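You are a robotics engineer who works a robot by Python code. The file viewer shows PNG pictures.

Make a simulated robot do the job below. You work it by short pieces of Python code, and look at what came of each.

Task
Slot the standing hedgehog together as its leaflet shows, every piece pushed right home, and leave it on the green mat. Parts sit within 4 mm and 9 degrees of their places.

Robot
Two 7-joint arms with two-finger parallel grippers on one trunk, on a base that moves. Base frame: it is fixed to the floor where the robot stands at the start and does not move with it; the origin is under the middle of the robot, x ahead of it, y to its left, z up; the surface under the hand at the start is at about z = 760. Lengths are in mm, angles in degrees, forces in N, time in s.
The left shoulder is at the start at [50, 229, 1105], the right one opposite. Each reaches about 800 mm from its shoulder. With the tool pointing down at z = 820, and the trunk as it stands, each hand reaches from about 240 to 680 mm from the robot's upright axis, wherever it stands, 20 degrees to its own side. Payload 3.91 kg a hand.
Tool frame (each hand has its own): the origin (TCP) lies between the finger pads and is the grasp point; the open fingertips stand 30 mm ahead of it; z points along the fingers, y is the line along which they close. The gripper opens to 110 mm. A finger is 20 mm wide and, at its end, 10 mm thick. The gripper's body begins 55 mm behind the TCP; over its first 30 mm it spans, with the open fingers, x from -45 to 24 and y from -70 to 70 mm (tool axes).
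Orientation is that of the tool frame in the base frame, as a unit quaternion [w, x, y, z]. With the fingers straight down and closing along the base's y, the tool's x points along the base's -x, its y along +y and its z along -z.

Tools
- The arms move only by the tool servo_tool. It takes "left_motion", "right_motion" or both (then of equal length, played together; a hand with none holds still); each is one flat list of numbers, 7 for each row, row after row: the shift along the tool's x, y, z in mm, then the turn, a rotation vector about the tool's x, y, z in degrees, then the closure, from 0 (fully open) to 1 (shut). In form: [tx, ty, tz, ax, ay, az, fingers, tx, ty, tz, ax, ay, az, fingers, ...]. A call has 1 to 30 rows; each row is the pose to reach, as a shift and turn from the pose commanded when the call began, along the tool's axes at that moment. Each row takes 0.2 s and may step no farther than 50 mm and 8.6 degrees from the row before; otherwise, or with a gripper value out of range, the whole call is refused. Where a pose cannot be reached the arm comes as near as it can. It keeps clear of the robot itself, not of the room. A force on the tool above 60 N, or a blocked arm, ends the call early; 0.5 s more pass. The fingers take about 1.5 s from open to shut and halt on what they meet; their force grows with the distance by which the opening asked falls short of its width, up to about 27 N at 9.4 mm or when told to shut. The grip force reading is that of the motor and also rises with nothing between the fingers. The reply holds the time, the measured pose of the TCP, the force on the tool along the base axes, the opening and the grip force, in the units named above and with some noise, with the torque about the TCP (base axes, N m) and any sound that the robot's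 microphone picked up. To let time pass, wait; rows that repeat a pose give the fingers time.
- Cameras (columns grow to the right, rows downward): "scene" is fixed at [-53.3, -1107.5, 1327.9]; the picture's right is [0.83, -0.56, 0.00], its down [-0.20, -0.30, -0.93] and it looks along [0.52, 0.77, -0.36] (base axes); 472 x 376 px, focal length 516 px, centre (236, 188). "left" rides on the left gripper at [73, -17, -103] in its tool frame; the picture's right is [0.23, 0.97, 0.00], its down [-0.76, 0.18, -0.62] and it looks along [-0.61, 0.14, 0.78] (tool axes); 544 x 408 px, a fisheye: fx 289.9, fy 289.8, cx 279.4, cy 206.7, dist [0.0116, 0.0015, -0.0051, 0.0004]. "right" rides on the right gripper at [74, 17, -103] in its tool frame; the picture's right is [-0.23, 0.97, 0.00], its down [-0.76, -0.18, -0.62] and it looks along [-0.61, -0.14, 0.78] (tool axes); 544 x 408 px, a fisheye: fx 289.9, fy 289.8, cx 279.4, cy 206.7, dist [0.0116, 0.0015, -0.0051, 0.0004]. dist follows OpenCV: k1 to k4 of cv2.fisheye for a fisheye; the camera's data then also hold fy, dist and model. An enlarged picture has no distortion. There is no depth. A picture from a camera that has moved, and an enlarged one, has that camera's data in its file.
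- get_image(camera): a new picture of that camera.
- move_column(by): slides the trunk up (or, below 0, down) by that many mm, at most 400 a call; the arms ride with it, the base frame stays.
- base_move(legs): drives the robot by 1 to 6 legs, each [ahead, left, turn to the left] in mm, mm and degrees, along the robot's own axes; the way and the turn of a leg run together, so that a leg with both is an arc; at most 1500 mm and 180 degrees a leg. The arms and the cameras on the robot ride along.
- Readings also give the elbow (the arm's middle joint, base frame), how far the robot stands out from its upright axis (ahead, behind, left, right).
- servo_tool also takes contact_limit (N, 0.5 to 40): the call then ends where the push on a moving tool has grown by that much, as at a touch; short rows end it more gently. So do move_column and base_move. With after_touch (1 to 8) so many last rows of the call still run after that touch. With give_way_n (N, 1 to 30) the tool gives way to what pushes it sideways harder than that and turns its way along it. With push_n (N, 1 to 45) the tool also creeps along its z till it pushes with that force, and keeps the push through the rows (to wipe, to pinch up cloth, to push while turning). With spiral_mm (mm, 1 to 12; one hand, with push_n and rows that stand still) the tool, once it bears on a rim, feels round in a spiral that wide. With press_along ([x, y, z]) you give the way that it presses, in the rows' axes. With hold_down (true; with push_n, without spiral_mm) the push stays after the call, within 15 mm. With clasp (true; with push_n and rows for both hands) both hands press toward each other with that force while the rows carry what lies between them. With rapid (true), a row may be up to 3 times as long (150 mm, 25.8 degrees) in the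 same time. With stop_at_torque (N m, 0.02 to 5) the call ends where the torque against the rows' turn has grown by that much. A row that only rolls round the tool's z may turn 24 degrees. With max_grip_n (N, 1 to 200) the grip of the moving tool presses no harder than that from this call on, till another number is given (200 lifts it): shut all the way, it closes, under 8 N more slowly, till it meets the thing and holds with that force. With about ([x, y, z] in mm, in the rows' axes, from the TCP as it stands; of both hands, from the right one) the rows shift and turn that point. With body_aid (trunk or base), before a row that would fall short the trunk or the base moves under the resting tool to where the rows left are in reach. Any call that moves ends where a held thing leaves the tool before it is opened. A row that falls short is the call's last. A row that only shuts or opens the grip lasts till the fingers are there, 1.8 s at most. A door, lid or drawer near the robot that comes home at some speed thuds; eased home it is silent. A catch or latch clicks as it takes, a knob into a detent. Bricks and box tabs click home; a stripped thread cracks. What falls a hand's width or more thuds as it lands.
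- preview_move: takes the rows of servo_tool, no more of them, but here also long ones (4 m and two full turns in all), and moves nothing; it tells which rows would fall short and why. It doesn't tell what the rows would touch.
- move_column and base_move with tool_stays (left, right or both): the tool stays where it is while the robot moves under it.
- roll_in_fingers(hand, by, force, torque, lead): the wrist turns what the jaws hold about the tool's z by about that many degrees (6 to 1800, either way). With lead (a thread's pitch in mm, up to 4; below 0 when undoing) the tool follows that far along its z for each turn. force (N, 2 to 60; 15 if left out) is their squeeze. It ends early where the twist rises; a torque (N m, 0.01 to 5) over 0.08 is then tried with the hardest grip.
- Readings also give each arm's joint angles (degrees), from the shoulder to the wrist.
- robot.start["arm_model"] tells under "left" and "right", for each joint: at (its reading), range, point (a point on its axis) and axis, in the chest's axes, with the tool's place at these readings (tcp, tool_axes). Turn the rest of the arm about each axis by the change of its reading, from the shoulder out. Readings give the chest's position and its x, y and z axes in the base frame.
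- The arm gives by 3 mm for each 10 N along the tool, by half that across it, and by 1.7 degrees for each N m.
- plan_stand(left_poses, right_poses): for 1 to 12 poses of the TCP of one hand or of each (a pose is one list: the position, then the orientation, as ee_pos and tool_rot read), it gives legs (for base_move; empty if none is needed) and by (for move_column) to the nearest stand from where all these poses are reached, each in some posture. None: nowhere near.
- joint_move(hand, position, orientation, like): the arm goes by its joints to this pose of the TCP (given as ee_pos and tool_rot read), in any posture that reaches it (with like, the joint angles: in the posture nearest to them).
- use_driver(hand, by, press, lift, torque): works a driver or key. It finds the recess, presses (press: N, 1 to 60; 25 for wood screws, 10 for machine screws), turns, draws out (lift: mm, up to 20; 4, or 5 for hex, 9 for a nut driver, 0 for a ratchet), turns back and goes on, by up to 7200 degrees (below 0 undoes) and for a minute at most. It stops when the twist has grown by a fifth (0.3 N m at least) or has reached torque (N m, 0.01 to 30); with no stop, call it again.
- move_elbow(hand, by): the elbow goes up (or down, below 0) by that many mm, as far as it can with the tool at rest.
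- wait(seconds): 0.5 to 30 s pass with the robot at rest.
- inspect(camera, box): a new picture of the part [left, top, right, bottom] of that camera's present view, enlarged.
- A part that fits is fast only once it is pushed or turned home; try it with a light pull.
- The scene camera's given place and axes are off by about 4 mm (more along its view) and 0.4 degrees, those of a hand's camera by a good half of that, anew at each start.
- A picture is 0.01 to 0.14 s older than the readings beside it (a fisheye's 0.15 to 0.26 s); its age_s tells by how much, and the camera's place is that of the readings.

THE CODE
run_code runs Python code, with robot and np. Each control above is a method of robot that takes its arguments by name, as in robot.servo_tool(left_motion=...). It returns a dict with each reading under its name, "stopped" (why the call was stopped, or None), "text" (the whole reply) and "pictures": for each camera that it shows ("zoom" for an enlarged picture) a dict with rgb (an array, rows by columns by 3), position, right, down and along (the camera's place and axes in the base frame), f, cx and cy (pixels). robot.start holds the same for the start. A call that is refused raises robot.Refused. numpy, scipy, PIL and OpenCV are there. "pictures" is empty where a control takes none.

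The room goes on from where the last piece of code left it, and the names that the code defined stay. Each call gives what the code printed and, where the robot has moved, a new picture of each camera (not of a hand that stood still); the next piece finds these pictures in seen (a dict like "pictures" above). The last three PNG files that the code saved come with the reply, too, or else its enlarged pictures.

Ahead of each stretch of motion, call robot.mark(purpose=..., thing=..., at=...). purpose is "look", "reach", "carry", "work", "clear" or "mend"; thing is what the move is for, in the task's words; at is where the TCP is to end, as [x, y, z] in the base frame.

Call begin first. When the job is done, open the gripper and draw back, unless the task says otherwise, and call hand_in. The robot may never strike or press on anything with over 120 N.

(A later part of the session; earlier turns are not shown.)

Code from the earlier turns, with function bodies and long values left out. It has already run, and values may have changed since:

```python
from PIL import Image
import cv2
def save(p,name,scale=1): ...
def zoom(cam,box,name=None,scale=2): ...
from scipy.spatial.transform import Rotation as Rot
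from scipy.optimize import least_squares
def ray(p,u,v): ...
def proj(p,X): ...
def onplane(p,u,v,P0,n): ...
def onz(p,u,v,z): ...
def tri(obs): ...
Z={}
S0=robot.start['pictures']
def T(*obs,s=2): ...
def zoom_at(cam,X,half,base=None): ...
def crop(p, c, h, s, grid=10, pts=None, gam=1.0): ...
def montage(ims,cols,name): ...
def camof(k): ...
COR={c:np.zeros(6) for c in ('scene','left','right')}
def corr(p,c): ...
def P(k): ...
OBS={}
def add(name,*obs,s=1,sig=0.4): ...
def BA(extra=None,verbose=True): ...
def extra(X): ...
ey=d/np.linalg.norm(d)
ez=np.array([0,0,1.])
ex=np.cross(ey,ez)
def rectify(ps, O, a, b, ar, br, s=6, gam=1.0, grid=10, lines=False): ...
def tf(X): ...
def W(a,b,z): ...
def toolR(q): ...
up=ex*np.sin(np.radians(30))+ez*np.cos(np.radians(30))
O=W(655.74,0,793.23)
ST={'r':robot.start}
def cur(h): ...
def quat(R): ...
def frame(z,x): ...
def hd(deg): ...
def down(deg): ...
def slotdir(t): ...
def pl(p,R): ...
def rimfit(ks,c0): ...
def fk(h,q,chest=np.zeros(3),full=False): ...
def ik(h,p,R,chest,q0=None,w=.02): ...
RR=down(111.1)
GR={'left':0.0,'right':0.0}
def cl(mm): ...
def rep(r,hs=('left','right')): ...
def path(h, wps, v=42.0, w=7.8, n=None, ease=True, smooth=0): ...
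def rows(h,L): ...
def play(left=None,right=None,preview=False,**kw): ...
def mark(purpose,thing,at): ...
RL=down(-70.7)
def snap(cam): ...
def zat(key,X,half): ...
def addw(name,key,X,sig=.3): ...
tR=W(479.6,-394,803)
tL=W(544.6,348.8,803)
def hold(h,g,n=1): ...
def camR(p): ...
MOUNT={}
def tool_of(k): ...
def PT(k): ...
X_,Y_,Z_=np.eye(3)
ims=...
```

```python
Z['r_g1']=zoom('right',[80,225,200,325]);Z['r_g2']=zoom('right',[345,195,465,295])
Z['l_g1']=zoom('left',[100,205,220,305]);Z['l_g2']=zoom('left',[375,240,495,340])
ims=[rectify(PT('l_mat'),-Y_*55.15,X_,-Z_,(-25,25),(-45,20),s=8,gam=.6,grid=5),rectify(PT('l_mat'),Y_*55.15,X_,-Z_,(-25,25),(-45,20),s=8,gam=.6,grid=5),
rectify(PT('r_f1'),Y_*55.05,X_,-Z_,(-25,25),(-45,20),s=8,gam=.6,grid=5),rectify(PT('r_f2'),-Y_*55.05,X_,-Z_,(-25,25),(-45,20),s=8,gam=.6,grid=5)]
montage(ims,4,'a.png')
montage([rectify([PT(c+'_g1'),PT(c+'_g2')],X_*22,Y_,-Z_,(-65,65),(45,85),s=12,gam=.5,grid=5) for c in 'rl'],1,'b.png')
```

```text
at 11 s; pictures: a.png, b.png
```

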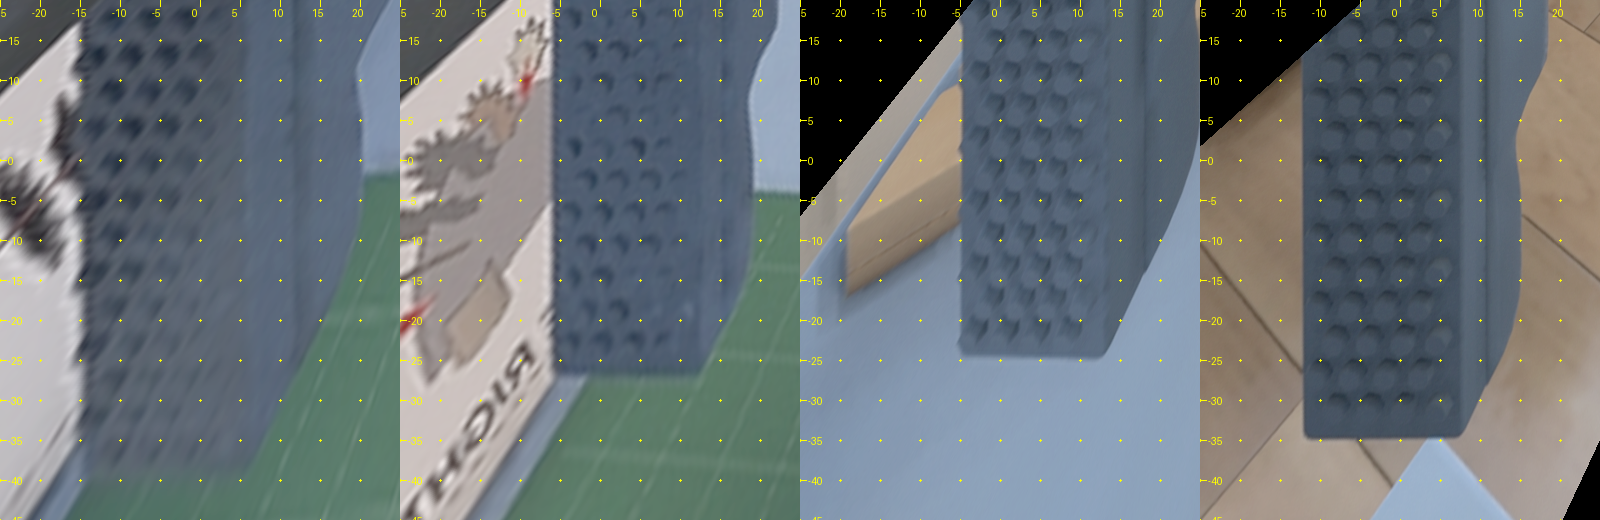

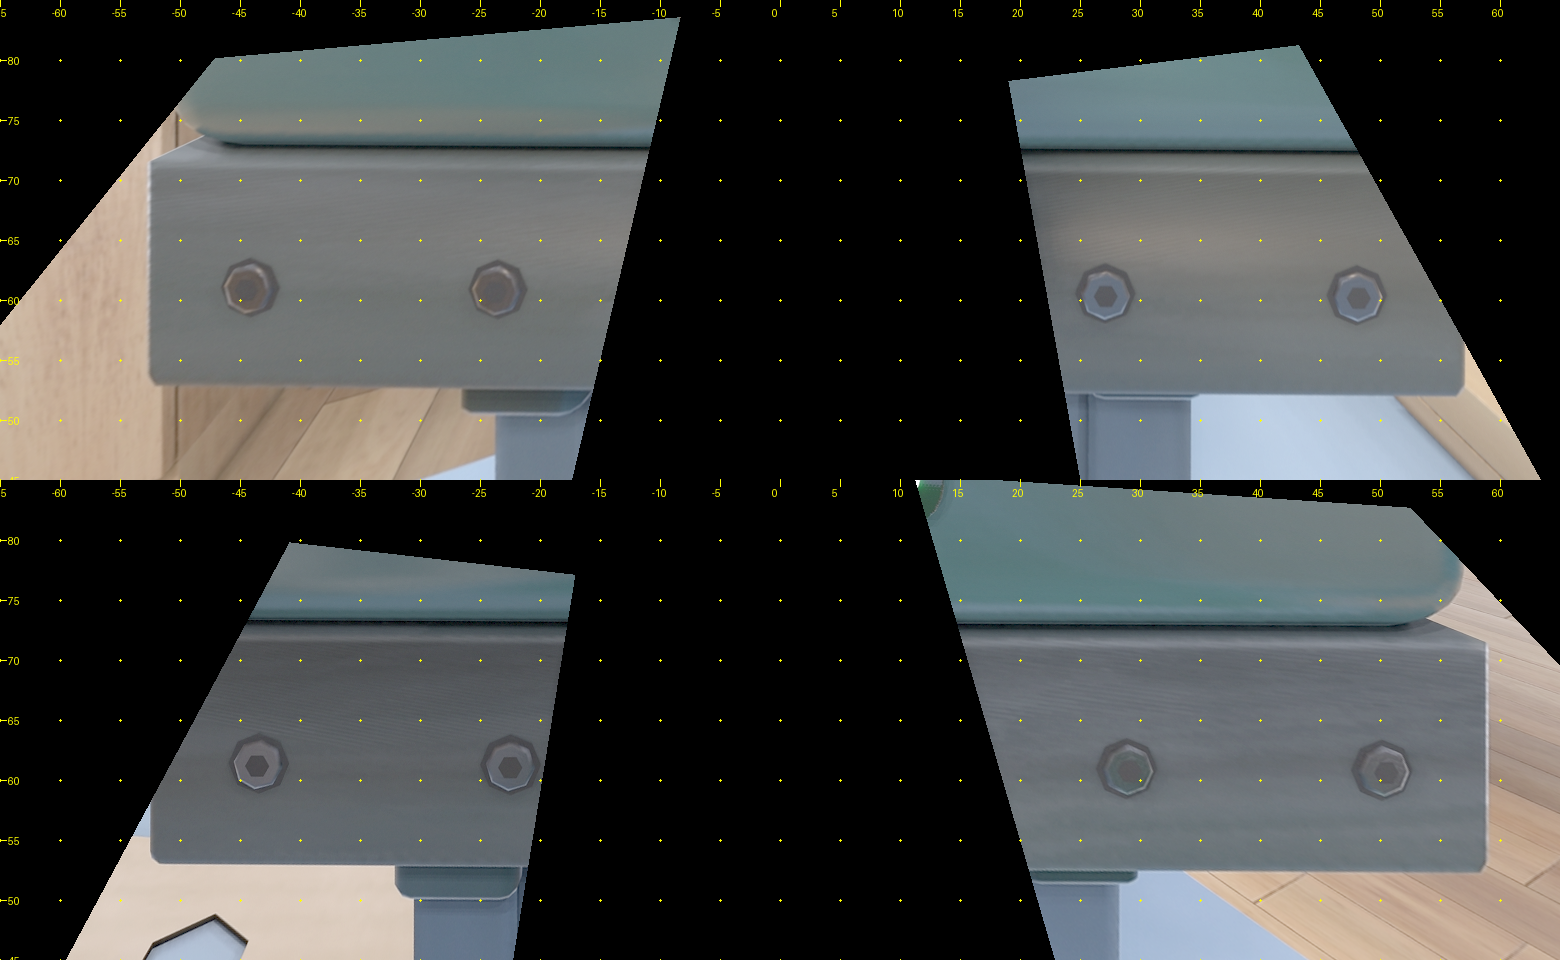

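```python
FO=[]
def fo(h,k,X,tag): FO.append((h,k,proj(PT(k),np.array(X,float))[0],tag))
for h,k,Y,a,b,z in [('left','l_mat',-55.15,-14.5,5.7,38.7),('left','l_mat',55.15,-5.9,12.4,26.8),('right','r_f1',55.05,-5.0,13.2,24.5),('right','r_f2',-55.05,-12.1,7.6,34.65)]:
    fo(h,k,(a,Y,z),('tip',-1,Y));fo(h,k,(b,Y,z),('tip',1,Y))
for h,L in [('right',[(-44.15,-61.05),(-23.5,-60.95),(27.1,-60.6),(48.1,-60.45)]),('left',[(-43.4,-61.45),(-22.5,-61.4),(28.85,-61.05),(50.15,-60.9)])]:
    for i,(y,z) in enumerate(L): fo(h,h[0]+('_g1' if i<2 else '_g2'),(22,y,z),('screw',i))
def PTc(k,c):
    h=camof(k);t,Rm=MOUNT[h];q=dict(Z[k]);q['position']=t;q['right'],q['down'],q['along']=Rm.T
    return corr(q,c)
def f(x,det=False):
    C={'left':x[:6],'right':x[6:12]};w,dl,xs,y1,y2,zs=x[12:];r=[]
    for h,k,uv,tag in FO:
        X=np.array([tag[1]*w,tag[2]+np.sign(tag[2])*dl,30]) if tag[0]=='tip' else np.array([xs,[-y2,-y1,y1,y2][tag[1]],zs])
        q=PTc(k,C[h]);e=(proj(q,X)[0]-uv)*((X-q['position'])@q['along'])/q['f'];r+=list(e/(.15 if tag[0]=='tip' else .07))
    if det: return np.array(r)
    for h in C: r+=list(C[h]/np.array([3,3,3,.25,.25,.25]))
    r+=[(w-9.7)/.5,dl/.5]
    return np.array(r)
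s=least_squares(f,np.r_[np.zeros(12),9.7,0,22,25,46,-61]);print(s.x,f(s.x,True))
HE={'left':s.x[:6],'right':s.x[6:12]}
def PT(k): return PTc(k,HE[camof(k)])
for k in ('l_t3','r_t3'): print(PT(k)['position'])
ims=[rectify(PT(k),Z_*z,Y_,X_,(-30,30),(-30,30),s=11,gam=.7,grid=5) for k,z in [('r_t3',-2),('l_t3',-.2)]]
montage(ims,2,'b.png')
```

```text
[ -3.18  -0.05   0.28  -0.05  -0.08   0.28  -1.35   1.21  -2.3    0.04   0.04   0.31   9.49  -0.19  23.17  24.54  44.71 -62.94] [ 0.73 -0.44 -0.08 -0.95  0.15  1.41 -0.01  0.15  0.71  0.12  0.1   0.95  0.2  -1.    0.09 -0.29 -0.49  0.77  0.26  0.03  0.45 -0.38 -0.75 -0.3  -0.54  0.9
  0.3  -0.12  0.05 -0.39 -0.2  -0.47]
[  72.84  -20.32 -102.32]
[  72.7    16.32 -106.08]
at 11 s; pictures: b.png
```

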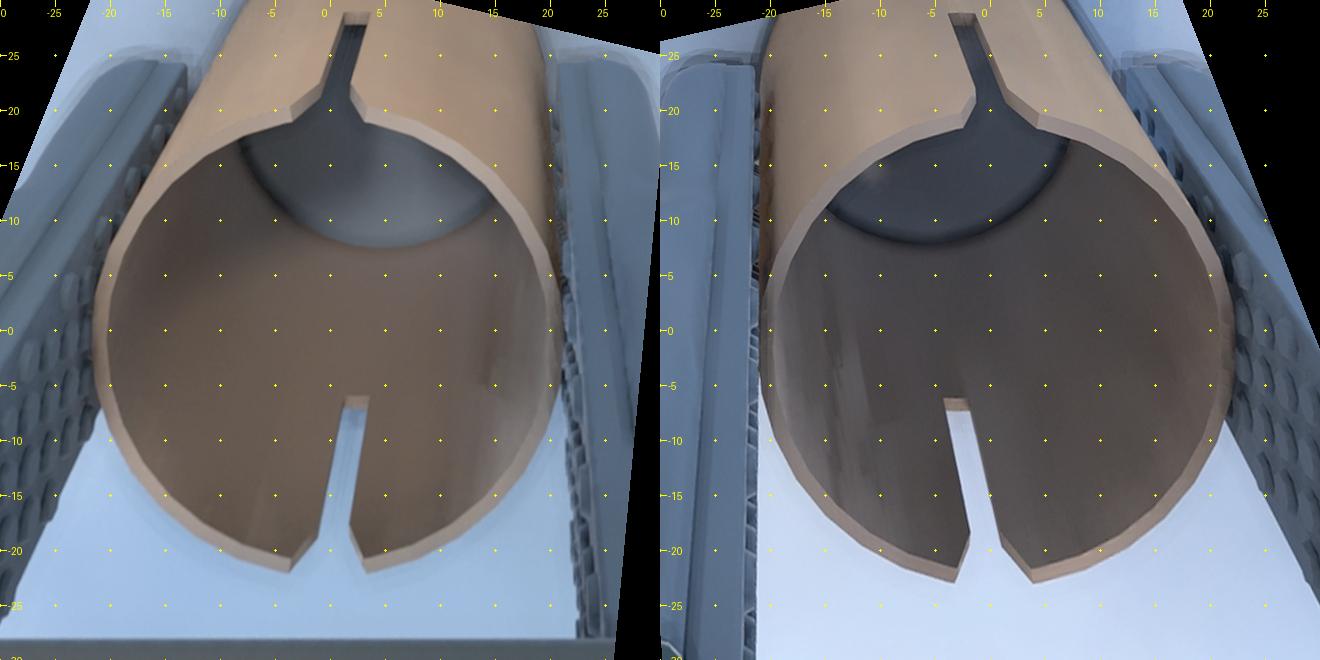

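```python
for n,k,a,b,z in [('tRc','r_t2',478.3,-392.8,803.2),('tLc','l_t2',544.0,347.8,803.2)]: addw(n,k,W(a,b,z))
for n in ('tRc','tLc'):
    for k,u,v,_ in OBS[n]:
        if k[0]!='s':
            print(n,k,[tf(onz(corr(Z[k],HE[camof(k)]),u,v,z)) for z in (803,804.5)],'tool',tf(tool_of(k)[0]))
```

```text
tRc r_t1 [array([ 477.71, -395.23,  803.  ]), array([ 477.64, -394.67,  804.5 ])] tool [ 478.9  -390.93  906.21]
tRc r_tube [array([ 479.09, -395.8 ,  803.  ]), array([ 478.35, -395.21,  804.5 ])] tool [ 387.43 -284.18 1031.29]
tRc r_t2 [array([ 476.48, -394.61,  803.  ]), array([ 476.35, -393.52,  804.5 ])] tool [ 478.49 -392.42  801.51]
tLc l_t1 [array([546.26, 350.38, 803.  ]), array([546.56, 349.91, 804.5 ])] tool [543.63 348.15 907.2 ]
tLc l_tube [array([547.39, 347.09, 803.  ]), array([546.72, 345.56, 804.5 ])] tool [ 478.7    38.55 1018.72]
tLc l_t2 [array([545.71, 349.56, 803.  ]), array([546.35, 348.61, 804.5 ])] tool [545.21 348.28 801.55]
at 11 s; pictures: none, as the robot has not moved
```

```python
rectify([P('s_lf')],O,-ey,up,(-290,-180),(100,190),s=13,gam=.6,grid=0).save('a.png')
# body plane: groove front edge at rack top, leaning toward the robot
for u,v in [(374,397),(380,396)]: print('groove',tf(onz(P('s_back'),u/2,v/2,775.2)))
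lean=np.radians(1.6);bu=ez*np.cos(lean)-ex*np.sin(lean);BO=W(774,0,775)-bu*775
rectify([P('s_b3'),P('s_b4'),P('s_b2')],BO,-ey,bu,(280,460),(770,905),s=8,gam=.7,grid=10).save('b.png')
```

```text
groove [ 774.76 -467.03  775.2 ]
groove [ 776.64 -467.67  775.2 ]
at 11 s; pictures: a.png, b.png
```

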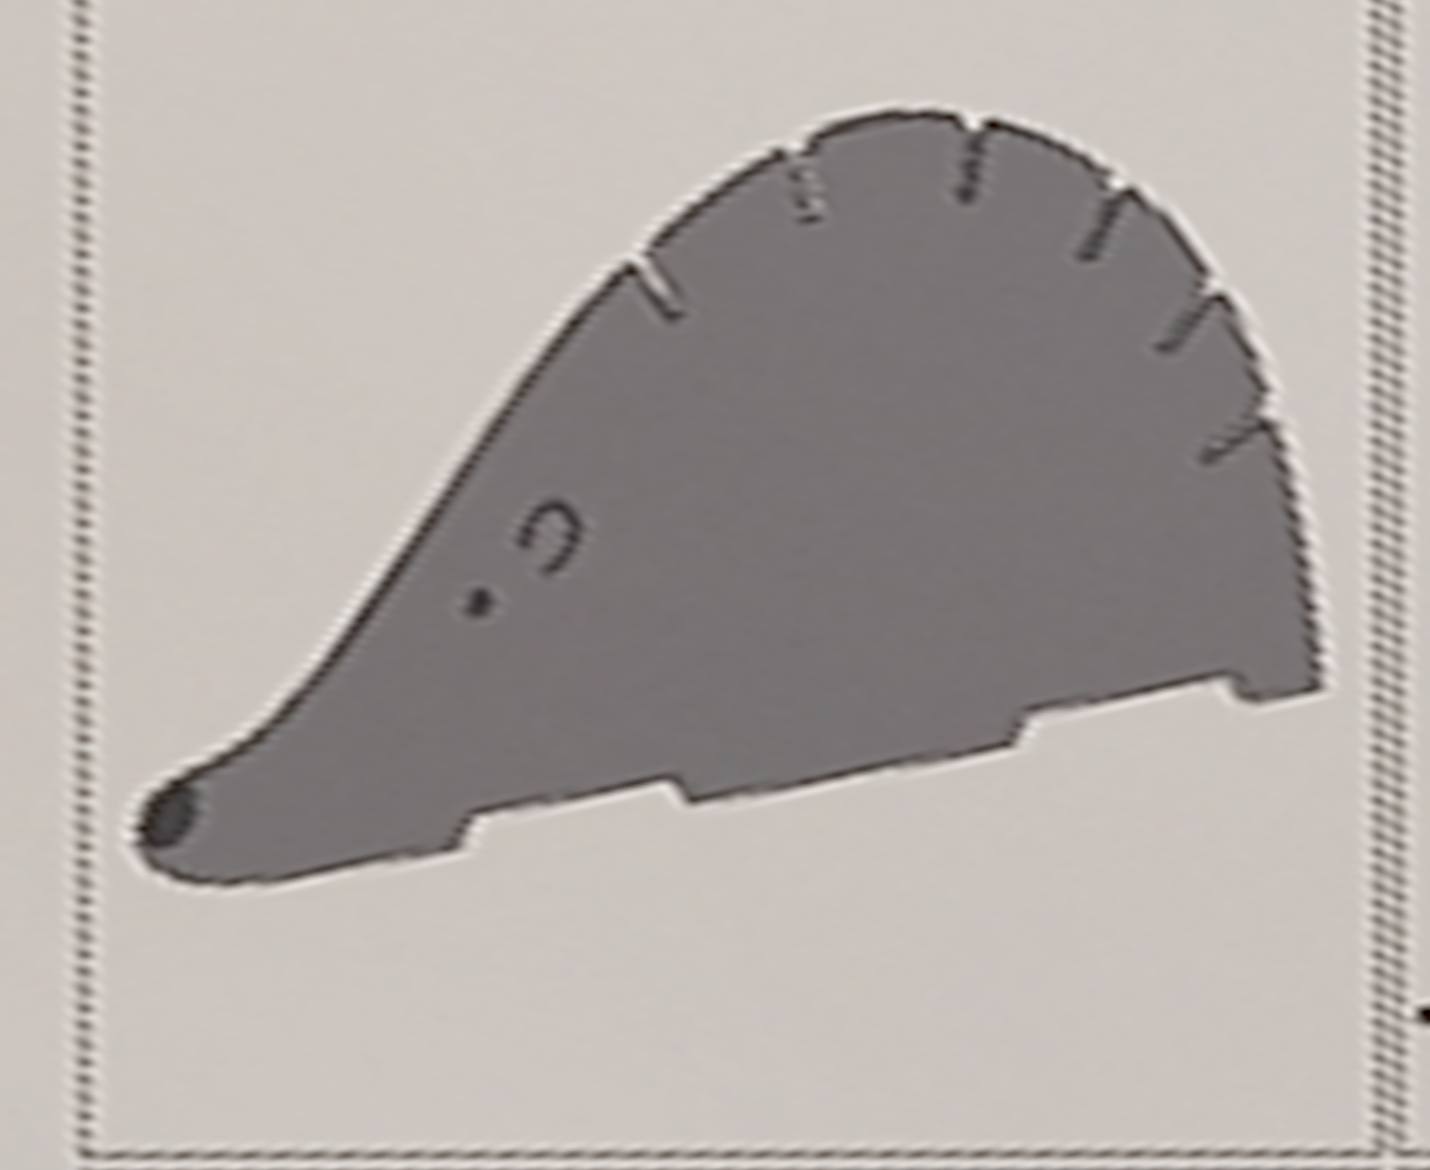

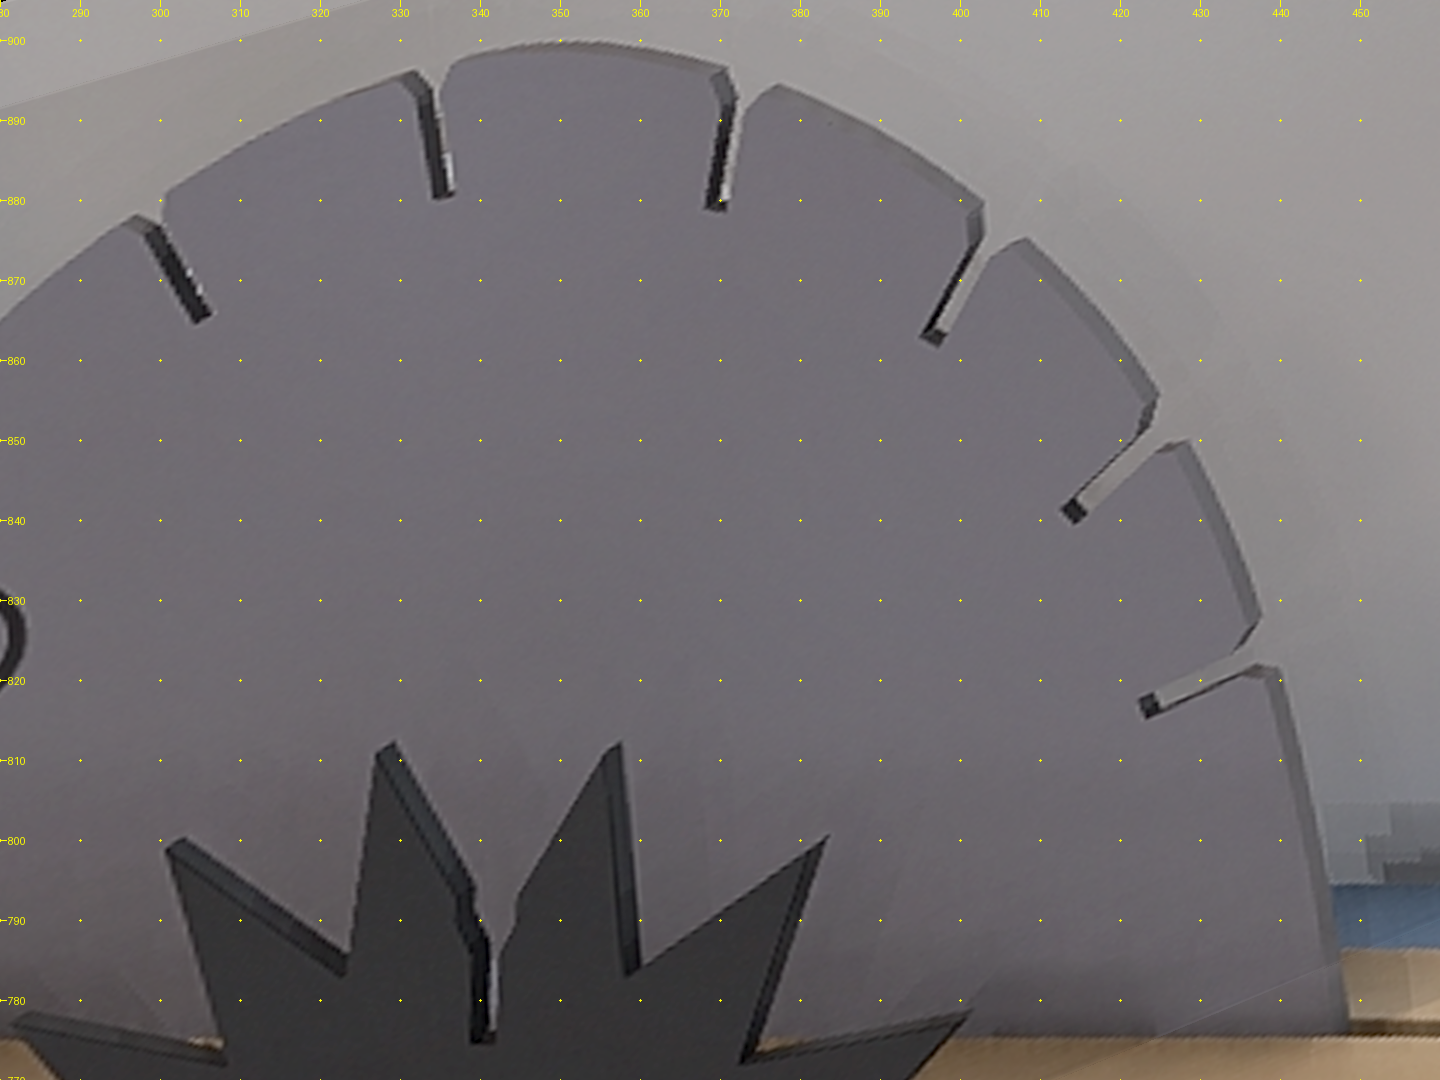

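```python
SL={1:(305.5,865.1,-30.5),2:(335.4,880.25,-9.),3:(369.4,878.6,8.6),4:(396.0,862.4,27.4),5:(413.4,840.5,47.5),6:(422.75,816.4,66.5)}
src=np.array([(676,321),(808,220),(966,201),(1087,262),(1163,351),(1205,462),(479,603)],float)
dst=np.array([SL[i][:2] for i in range(1,7)]+[(261.5,814.3)])
A=np.linalg.lstsq(np.c_[src,np.ones(7)],dst,rcond=None)[0];print(np.c_[src,np.ones(7)]@A-dst)
for p in [(472,812),(676,776),(457,848),(692,803),(1028,710),(1228,674),(1012,744),(1245,700),(1320,688),(138,830),(170,815),(250,742),(330,660),(400,565),(500,420)]: print(p,np.r_[p,1]@A)
```

```text
[[-0.03 -0.27]
 [-0.63  0.41]
 [ 0.36  0.14]
 [ 0.51 -0.61]
 [-0.13  0.26]
 [-0.25  0.07]
 [ 0.17  0.01]]
(472, 812) [259.98 771.76]
(676, 776) [305.17 771.62]
(457, 848) [256.64 764.93]
(692, 803) [308.69 765.5 ]
(1028, 710) [383.15 772.18]
(1228, 674) [427.45 772.2 ]
(1012, 744) [379.58 765.81]
(1245, 700) [431.19 766.24]
(1320, 688) [447.81 765.94]
(138, 830) [186.02 780.37]
(170, 815) [193.12 782.26]
(250, 742) [210.88 794.27]
(330, 660) [228.65 808.12]
(400, 565) [244.21 825.01]
(500, 420) [266.44 851.03]
at 11 s; pictures: none, as the robot has not moved
```

```python
p,R=cur('right');tgt=W(515,-34.2,803.2)
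mark('carry','hind leg tube',tgt)
L=path('right',[(p+[0,0,35],R,1.),(W(490,-300,850),down(105),1.),(W(512,-70,840),down(91),1.),(tgt+[0,0,8],down(90),1.)],smooth=1)
play(right=L)
Z['r_m1']=zoom('right',[130,0,430,230])
rectify(corr(Z['r_m1'],HE['right']),ez*759,-ey,ex,(-60,140),(430,600),s=6,gam=.7,grid=10).save('a.png')
```

```text
t 15.2 stopped: None
  right tf [515.3  -34.37 812.  ] z [-0.0, -0.003, -1.0] F [-1.   -0.06 -0.2 ] Tq [-0.02, 0.0, 0.01] open 43.2 gf 8.0 q [  66.    8.  -72.   69. -117.   94.  -36.]
at 15 s; pictures: scene, right, a.png
```

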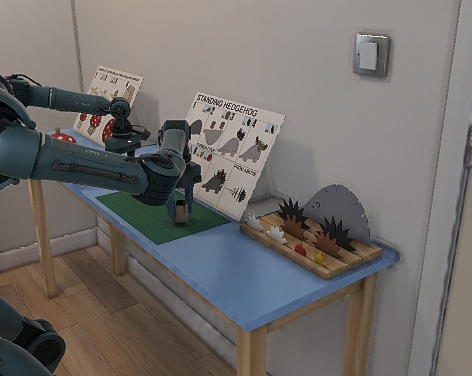

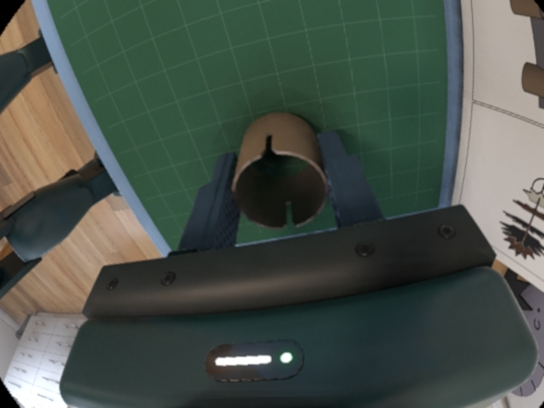

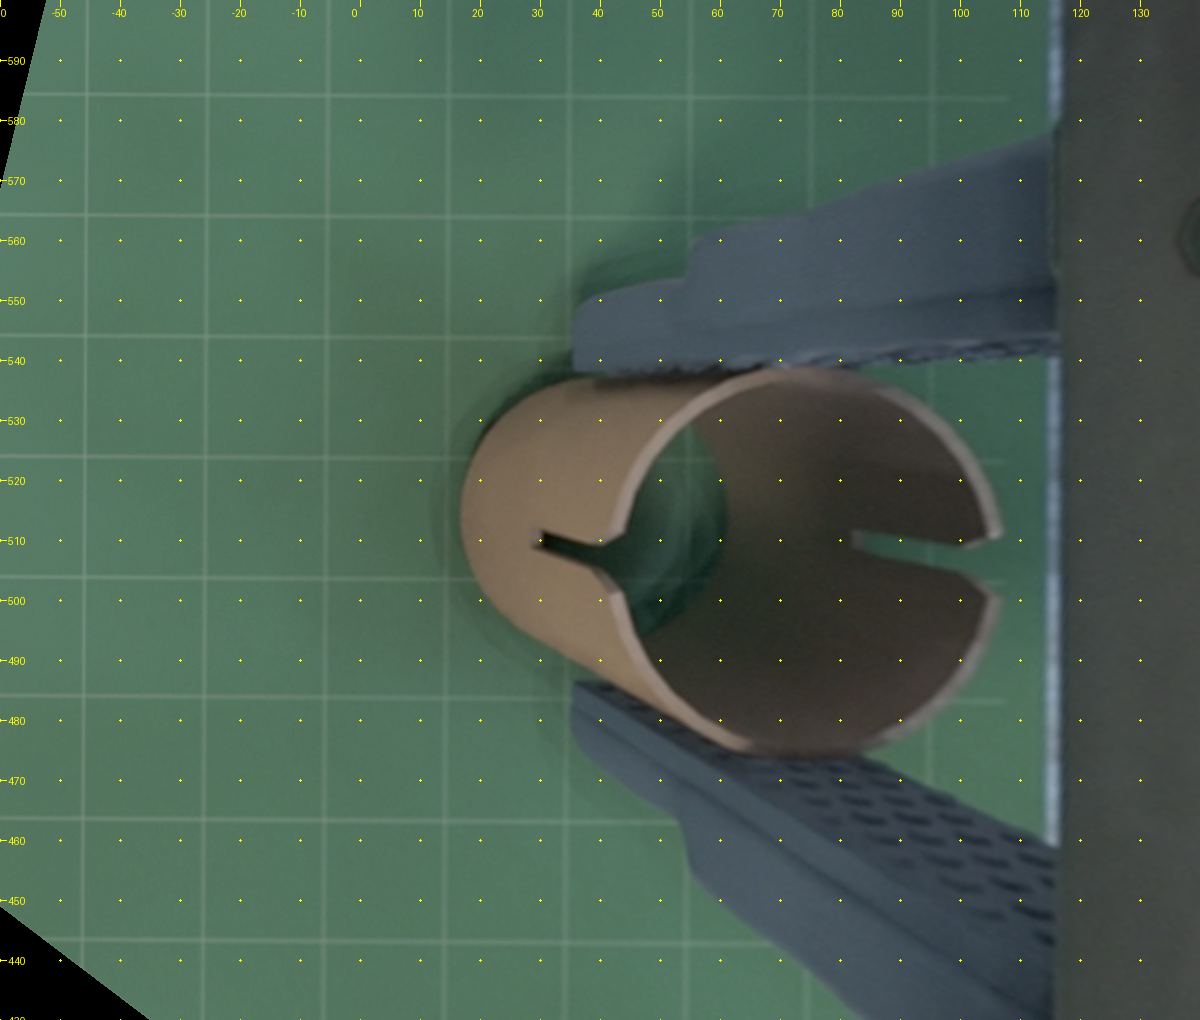

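```python
from scipy.ndimage import map_coordinates, gaussian_filter
ZM=760.
def gridfit(p,rng=(4,2,1.2),verbose=True,prior=(3,3,3,.4,.4,.4)):
    rgb=p['rgb'].astype(float);g=gaussian_filter(rgb.mean(2),.7);H,Wd=g.shape
    green=(rgb[...,1]>rgb[...,0]*1.12)&(rgb[...,1]>rgb[...,2]*1.03)
    green=cv2.erode(cv2.morphologyEx(green.astype(np.uint8),cv2.MORPH_CLOSE,np.ones((3,3),np.uint8)),np.ones((3,3),np.uint8))>0
    S=[]
    for a in np.arange(424,605,20.):
        for b in np.arange(-94.6,246,20.):
            for o in (6,10,14):
                if b<240: S.append((W(a,b+o,ZM),ex,ey))
                if a<600: S.append((W(a+o,b,ZM),ey,ex))
    X=np.array([s[0] for s in S]);N=np.array([s[1] for s in S]);Tn=np.array([s[2] for s in S])
    c=np.zeros(6)
    for rg in rng:
        q=corr(p,c);t=np.arange(-rg-1,rg+1.01,.1);prof=np.zeros((len(X),len(t)));ok=(X-q['position'])@q['along']>30
        for al in (-1.5,-.75,0,.75,1.5):
            uv=proj(q,(X[:,None]+t[None,:,None]*N[:,None]+al*Tn[:,None]).reshape(-1,3)).reshape(len(X),len(t),2)
            ins=(uv[...,0]>1)&(uv[...,0]<Wd-2)&(uv[...,1]>1)&(uv[...,1]<H-2);uv=np.where(ins[...,None],uv,1)
            ok&=ins.all(1)&(green[uv[...,1].astype(int),uv[...,0].astype(int)].mean(1)>.9)
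            prof+=map_coordinates(g,[uv[...,1],uv[...,0]],order=1)/5
        d=prof[:,10:-10]-.5*(prof[:,:-20]+prof[:,20:]);d=gaussian_filter(d,(0,1.5));i=d.argmax(1);ok&=(d.max(1)>1.0)&(i>0)&(i<d.shape[1]-1)
        if ok.sum()<25: print('gridfit: few points',ok.sum());return p
        uv=proj(q,X[ok]+t[10:-10][i[ok]][:,None]*N[ok]);xy=np.c_[(uv-[p['cx'],p['cy']])/p['f'],np.ones(len(uv))]
        def f(c):
            q=corr(p,c);D=xy@np.stack([q['right'],q['down'],q['along']]);Y=q['position']+D*((ZM-q['position'][2])/D[:,2])[:,None]
            return np.r_[((Y-X[ok])*N[ok]).sum(1)/.15,c/np.array(prior)]
        s=least_squares(f,c,loss='cauchy',f_scale=2);c=s.x
    q=corr(p,c)
    if verbose: print('gridfit n',ok.sum(),'med res',round(np.median(abs(s.fun[:-6]))*.15,3),'shift',tf(q['position']-p['position']),'rot',c[3:])
    return q
def truetool(q,h):
    t,Rm=MOUNT[h];m=corr(dict(position=t,right=Rm[:,0],down=Rm[:,1],along=Rm[:,2]),HE[h])
    R=camR(q)@camR(m).T;return q['position']-R@m['position'],R
def HP(k): return corr(Z[k],HE[camof(k)])
def desc(p,R): return 'p %s  x %s z %s'%(tf(p),np.round(tf(R[:,0]),4).tolist(),np.round(tf(R[:,2]),4).tolist())
q=gridfit(HP('r_m1'));print('grid',desc(*truetool(q,'right')));print('read',desc(*cur('right')));print('cam ',desc(*tool_of('r_m1')))
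p,R=cur('right')
play(right=[(p-[0,0,dz],R,1.) for dz in (3,6,8,10,11.5)],contact_limit=2.5)
Z['r_m2']=zoom('right',[130,0,430,230]);q=gridfit(HP('r_m2'));print('grid',desc(*truetool(q,'right')));print('read',desc(*cur('right')));print('cam ',desc(*tool_of('r_m2')))
pt,Rt=truetool(q,'right');hind=pt+Rt@np.array([-.85,-.2,-2]);print('hind tube',tf(hind))
```

```text
gridfit n 327 med res 0.011 shift [-0.27 -0.79  0.1 ] rot [ 0.13  0.24 -0.22]
grid p [515.99 -34.39 812.81]  x [0.0003, 1.0, -0.0028] z [-0.0015, -0.0028, -1.0]
read p [515.3  -34.37 812.  ]  x [0.0062, 1.0, -0.0028] z [-0.0001, -0.0028, -1.0]
cam  p [515.7  -33.71 812.87]  x [0.0059, 1.0, -0.0047] z [-0.0029, -0.0046, -1.0]
t 16.8 stopped: stopped in row 5 (right hand): the force on the tool changed by as much as was asked; the commanded pose now lies on the row's line, as far along as the tool got
  right tf [515.87 -35.19 803.9 ] z [0.001, -0.001, -1.0] F [0.31 0.29 0.4 ] Tq [0.02, 0.01, 0.02] open 43.2 gf 8.4 q [  66.    8.  -73.   69. -117.   93.  -36.]
gridfit n 319 med res 0.004 shift [-0.18 -2.02  1.35] rot [ 0.07  0.17 -0.1 ]
grid p [516.16 -34.37 805.  ]  x [-0.0, 1.0, -0.0021] z [-0.0014, -0.0021, -1.0]
read p [515.87 -35.19 803.9 ]  x [0.0062, 1.0, -0.0014] z [0.0014, -0.0014, -1.0]
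cam  p [515.94 -32.38 803.74]  x [0.0033, 1.0, -0.003] z [-0.0029, -0.003, -1.0]
hind tube [515.96 -35.21 807.01]
at 17 s; pictures: scene, right, 095_zoom.png
```

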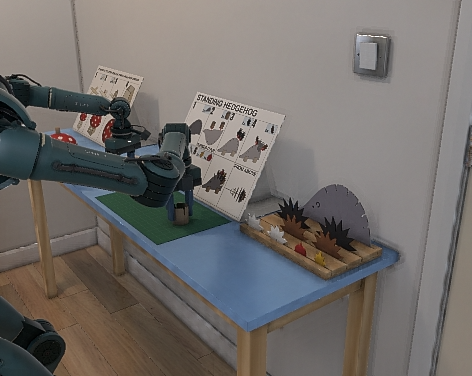

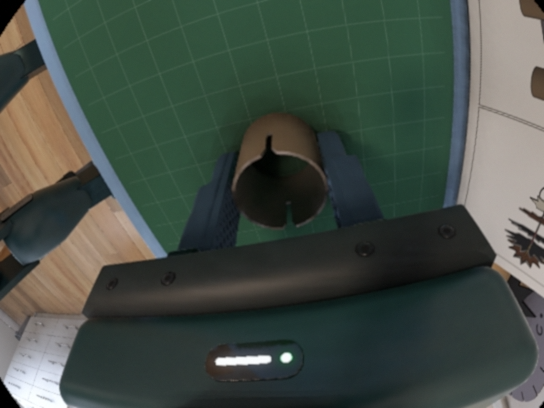

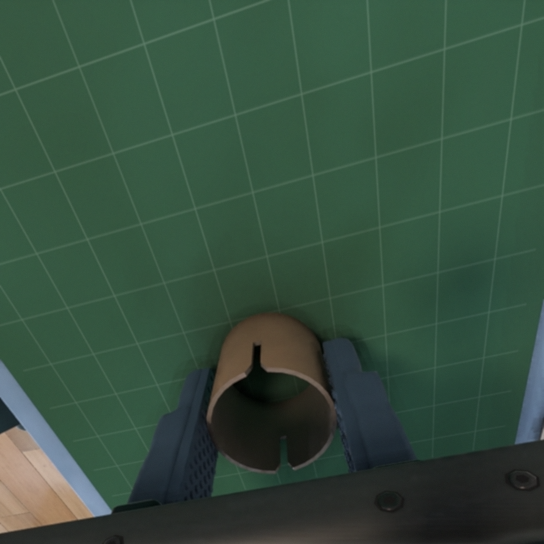

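```python
p,R=cur('right')
mark('clear','hind leg tube',p+[0,0,60])
play(right=[(p,R,cl(62))])
pl_,Rl=cur('left');tgtL=W(516.6,85.9,813)
mark('carry','front leg tube',tgtL)
LR=path('right',[(p+[0,0,55],R,cl(64)),(W(520,-130,930),down(90),cl(50)),(np.array([560,-362,990.]),down(90),cl(30))],smooth=1)
LL=path('left',[(pl_+[0,0,35],Rl,1.),(W(535,270,850),down(-77),1.),(W(518,115,838),down(-89),1.),(tgtL,down(-90),1.)],smooth=1,n=len(LR)+1)
play(left=LL,right=LR)
Z['l_m1']=zoom('left',[130,0,430,230]);q=gridfit(HP('l_m1'));print('grid',desc(*truetool(q,'left')));print('read',desc(*cur('left')));print('cam ',desc(*tool_of('l_m1')))
pt,Rt=truetool(q,'left');print('front tube',tf(pt+Rt@np.array([-1.6,.6,0])))
```

```text
t 17.7 stopped: None
  right tf [515.87 -35.19 803.9 ] z [0.001, -0.001, -1.0] F [-0.27  0.61 -0.3 ] Tq [0.0, 0.02, 0.0] open 62.3 gf 0.1 q [  66.    8.  -73.   69. -117.   93.  -36.]
t 21.1 stopped: None
  left tf [515.82  84.92 814.  ] z [0.006, -0.0, -1.0] F [-0.2  -0.09  0.  ] Tq [0.0, 0.02, 0.01] open 43.3 gf 8.5 q [  77.   26.  -90.   82. -101.   82.  -31.]
  right tf [ 545.04 -385.77  990.8 ] z [0.001, 0.001, -1.0] F [-0.1  0.   0.4] Tq [-0.01, -0.04, -0.03] open 34.6 gf 1.2 q [  86.   45.  -68.   66. -101.  106.  -74.]
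gridfit n 345 med res 0.006 shift [-0.11 -2.06  1.27] rot [-0.15  0.4  -0.37]
grid p [516.01  84.27 813.85]  x [0.0106, -0.9999, -0.0034] z [0.0059, 0.0035, -1.0]
read p [515.82  84.92 814.  ]  x [0.0023, -1.0, 0.0001] z [0.0057, -0.0001, -1.0]
cam  p [517.    86.3  812.38]  x [0.0013, -1.0, -0.0012] z [0.0079, 0.0012, -1.0]
front tube [515.39  85.87 813.85]
at 21 s; pictures: scene, right, left, 099_zoom.png
```

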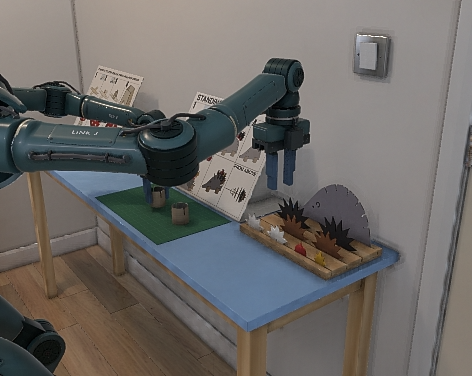

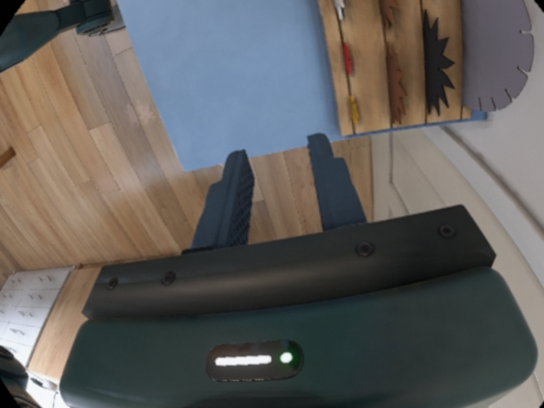

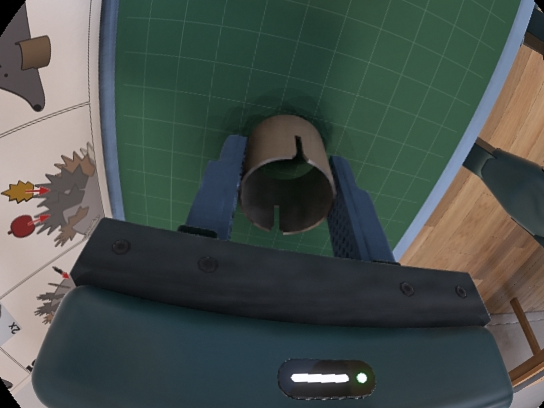

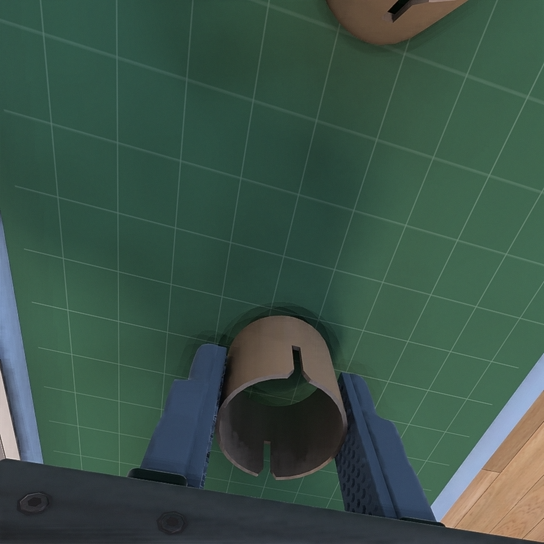

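```python
rectify(q,ez*ZM,-ey,ex,(-10,60),(485,545),s=10,gam=.7,grid=5).save('a.png')
p,R=cur('left');d=W(.6,1.6,0)
play(left=[(p+d*min(1,dz/4)-[0,0,dz],R,1.) for dz in (3,5.5,7.5,9,10.5)],contact_limit=2.5)
Z['l_m2']=zoom('left',[130,0,430,230]);q=gridfit(HP('l_m2'));print('grid',desc(*truetool(q,'left')))
pt,Rt=truetool(q,'left');front=pt+Rt@np.array([-1.6,.6,0]);print('front tube',tf(front))
```

```text
t 22.7 stopped: stopped in row 5 (left hand): the force on the tool changed by as much as was asked; the commanded pose now lies on the row's line, as far along as the tool got
  left tf [517.44  87.55 804.4 ] z [-0.003, 0.009, -1.0] F [ 0.04 -1.5   0.5 ] Tq [-0.03, 0.0, -0.01] open 43.3 gf 8.2 q [  77.   25.  -91.   80. -101.   82.  -31.]
gridfit n 325 med res 0.007 shift [ 1.32 -3.05  0.38] rot [-0.18  0.33 -0.31]
grid p [517.15  85.42 805.29]  x [0.0099, -0.9999, -0.0077] z [-0.001, 0.0077, -1.0]
front tube [516.53  87.01 805.31]
at 23 s; pictures: scene, right, left, a.png
```

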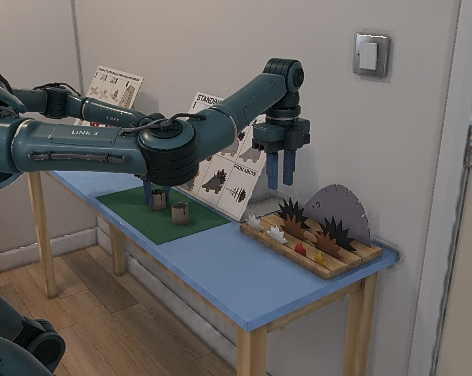

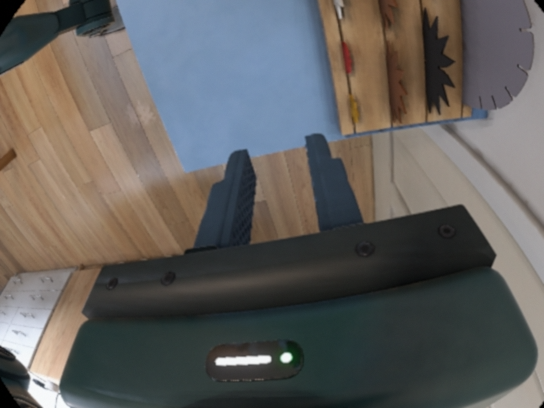

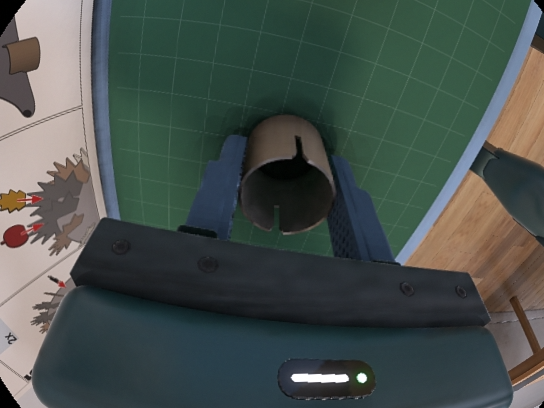

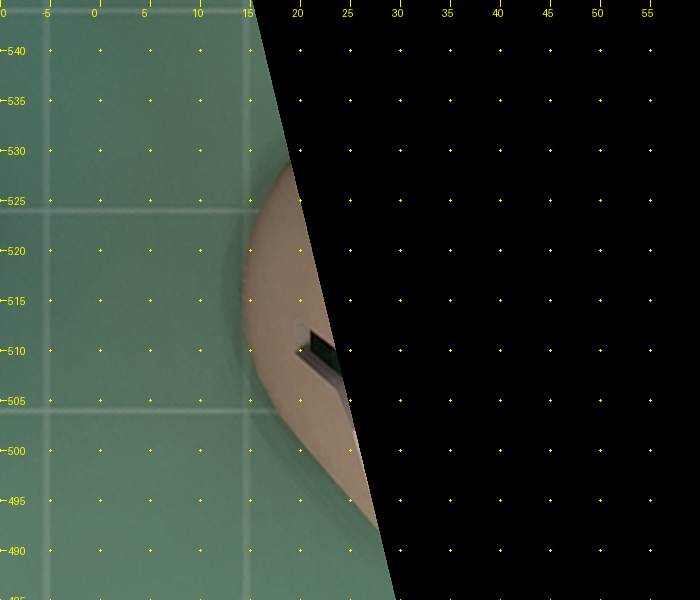

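```python
p,R=cur('left')
RN=frame(-slotdir(-68),ez)
endL=W(516,290,900)-np.array([195,50,0])
mark('clear','front leg tube',endL)
L=[(p,R,cl(62))]*3
GR['left']=cl(62)
L+=path('left',[(p+[0,0,55],R,cl(64)),(W(470,150,895),frame(-slotdir(-22),-ey),cl(50)),(endL,RN,cl(36))],smooth=1)
print(len(L));play(left=L,preview=True)
```

```text
15
every row is in reach
at 23 s; pictures: scene
```

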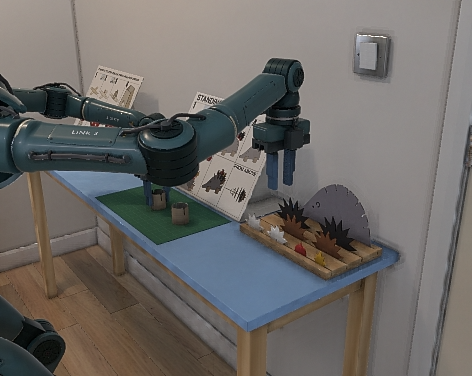

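```python
play(left=L)
mark('reach','hedgehog body',[755,-312,990])
r=rep(robot.base_move(legs=[[195,50,0]]))
print(r['robot x, y, heading'],r['chest position'])
```

```text
t 26.3 stopped: None
  left tf [317.44 250.29 899.3 ] z [0.004, -0.93, -0.367] F [-0.67  0.73 -0.6 ] Tq [0.01, -0.01, 0.03] open 36.4 gf 0.0 q [  43.   94.  -73.  116.  -20.   55. -110.]
t 28.2 stopped: None
  left tf [517.46 290.74 900.5 ] z [-0.001, -0.93, -0.366] F [0.22 0.39 0.4 ] Tq [0.0, -0.03, 0.01] open 36.4 gf 0.0 q [  44.   93.  -73.  116.  -20.   55. -110.]
  right tf [ 742.16 -342.89  988.8 ] z [0.001, 0.001, -1.0] F [0.32 0.49 0.  ] Tq [0.03, -0.02, -0.01] open 29.8 gf 0.1 q [  86.   45.  -68.   66. -101.  106.  -74.]
[194.8, 50.2, -0.1] [196.9, 49.5, 1108.0]
at 28 s; pictures: scene, right, left
```

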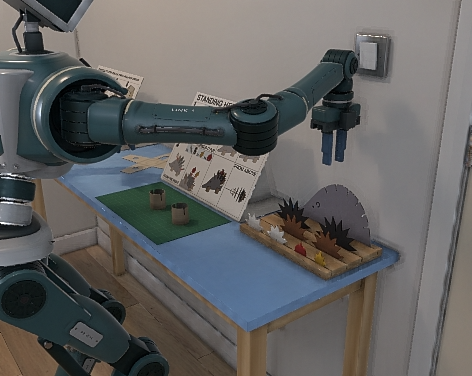

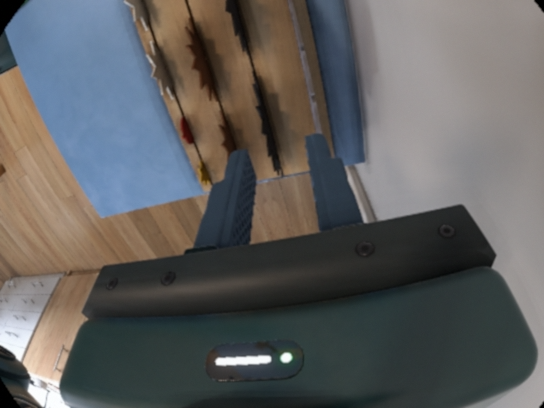

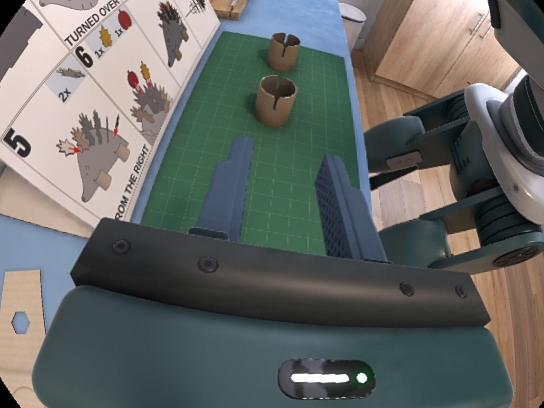

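```python
Z['l_w1']=zoom('left',[200,10,360,170]);q=gridfit(HP('l_w1'),rng=(6,3,1.5));print('grid',desc(*truetool(q,'left')));print('read',desc(*cur('left')))
QL=q
Z['l_p6']=zoom('left',[40,0,200,160]);
Z['r_b1']=zoom('right',[240,0,400,190]);Z['r_b2']=zoom('right',[110,0,300,200])
save(Z['r_b1'],'a.png',2)
montage([Image.fromarray(Z['l_p6']['rgb']).resize((800,800)),Image.fromarray(Z['l_w1']['rgb']).resize((800,800))],2,'b.png')
save(Z['r_b2'],'c.png',2)
```

```text
gridfit n 589 med res 0.005 shift [-2.45  0.84  2.24] rot [-0.09 -0.11 -0.34]
grid p [514.89 292.63 900.29]  x [-0.0023, -0.3683, 0.9297] z [0.0045, -0.9297, -0.3683]
read p [517.46 290.74 900.5 ]  x [-0.0032, -0.3664, 0.9305] z [-0.0006, -0.9305, -0.3664]
at 28 s; pictures: a.png, b.png, c.png
```

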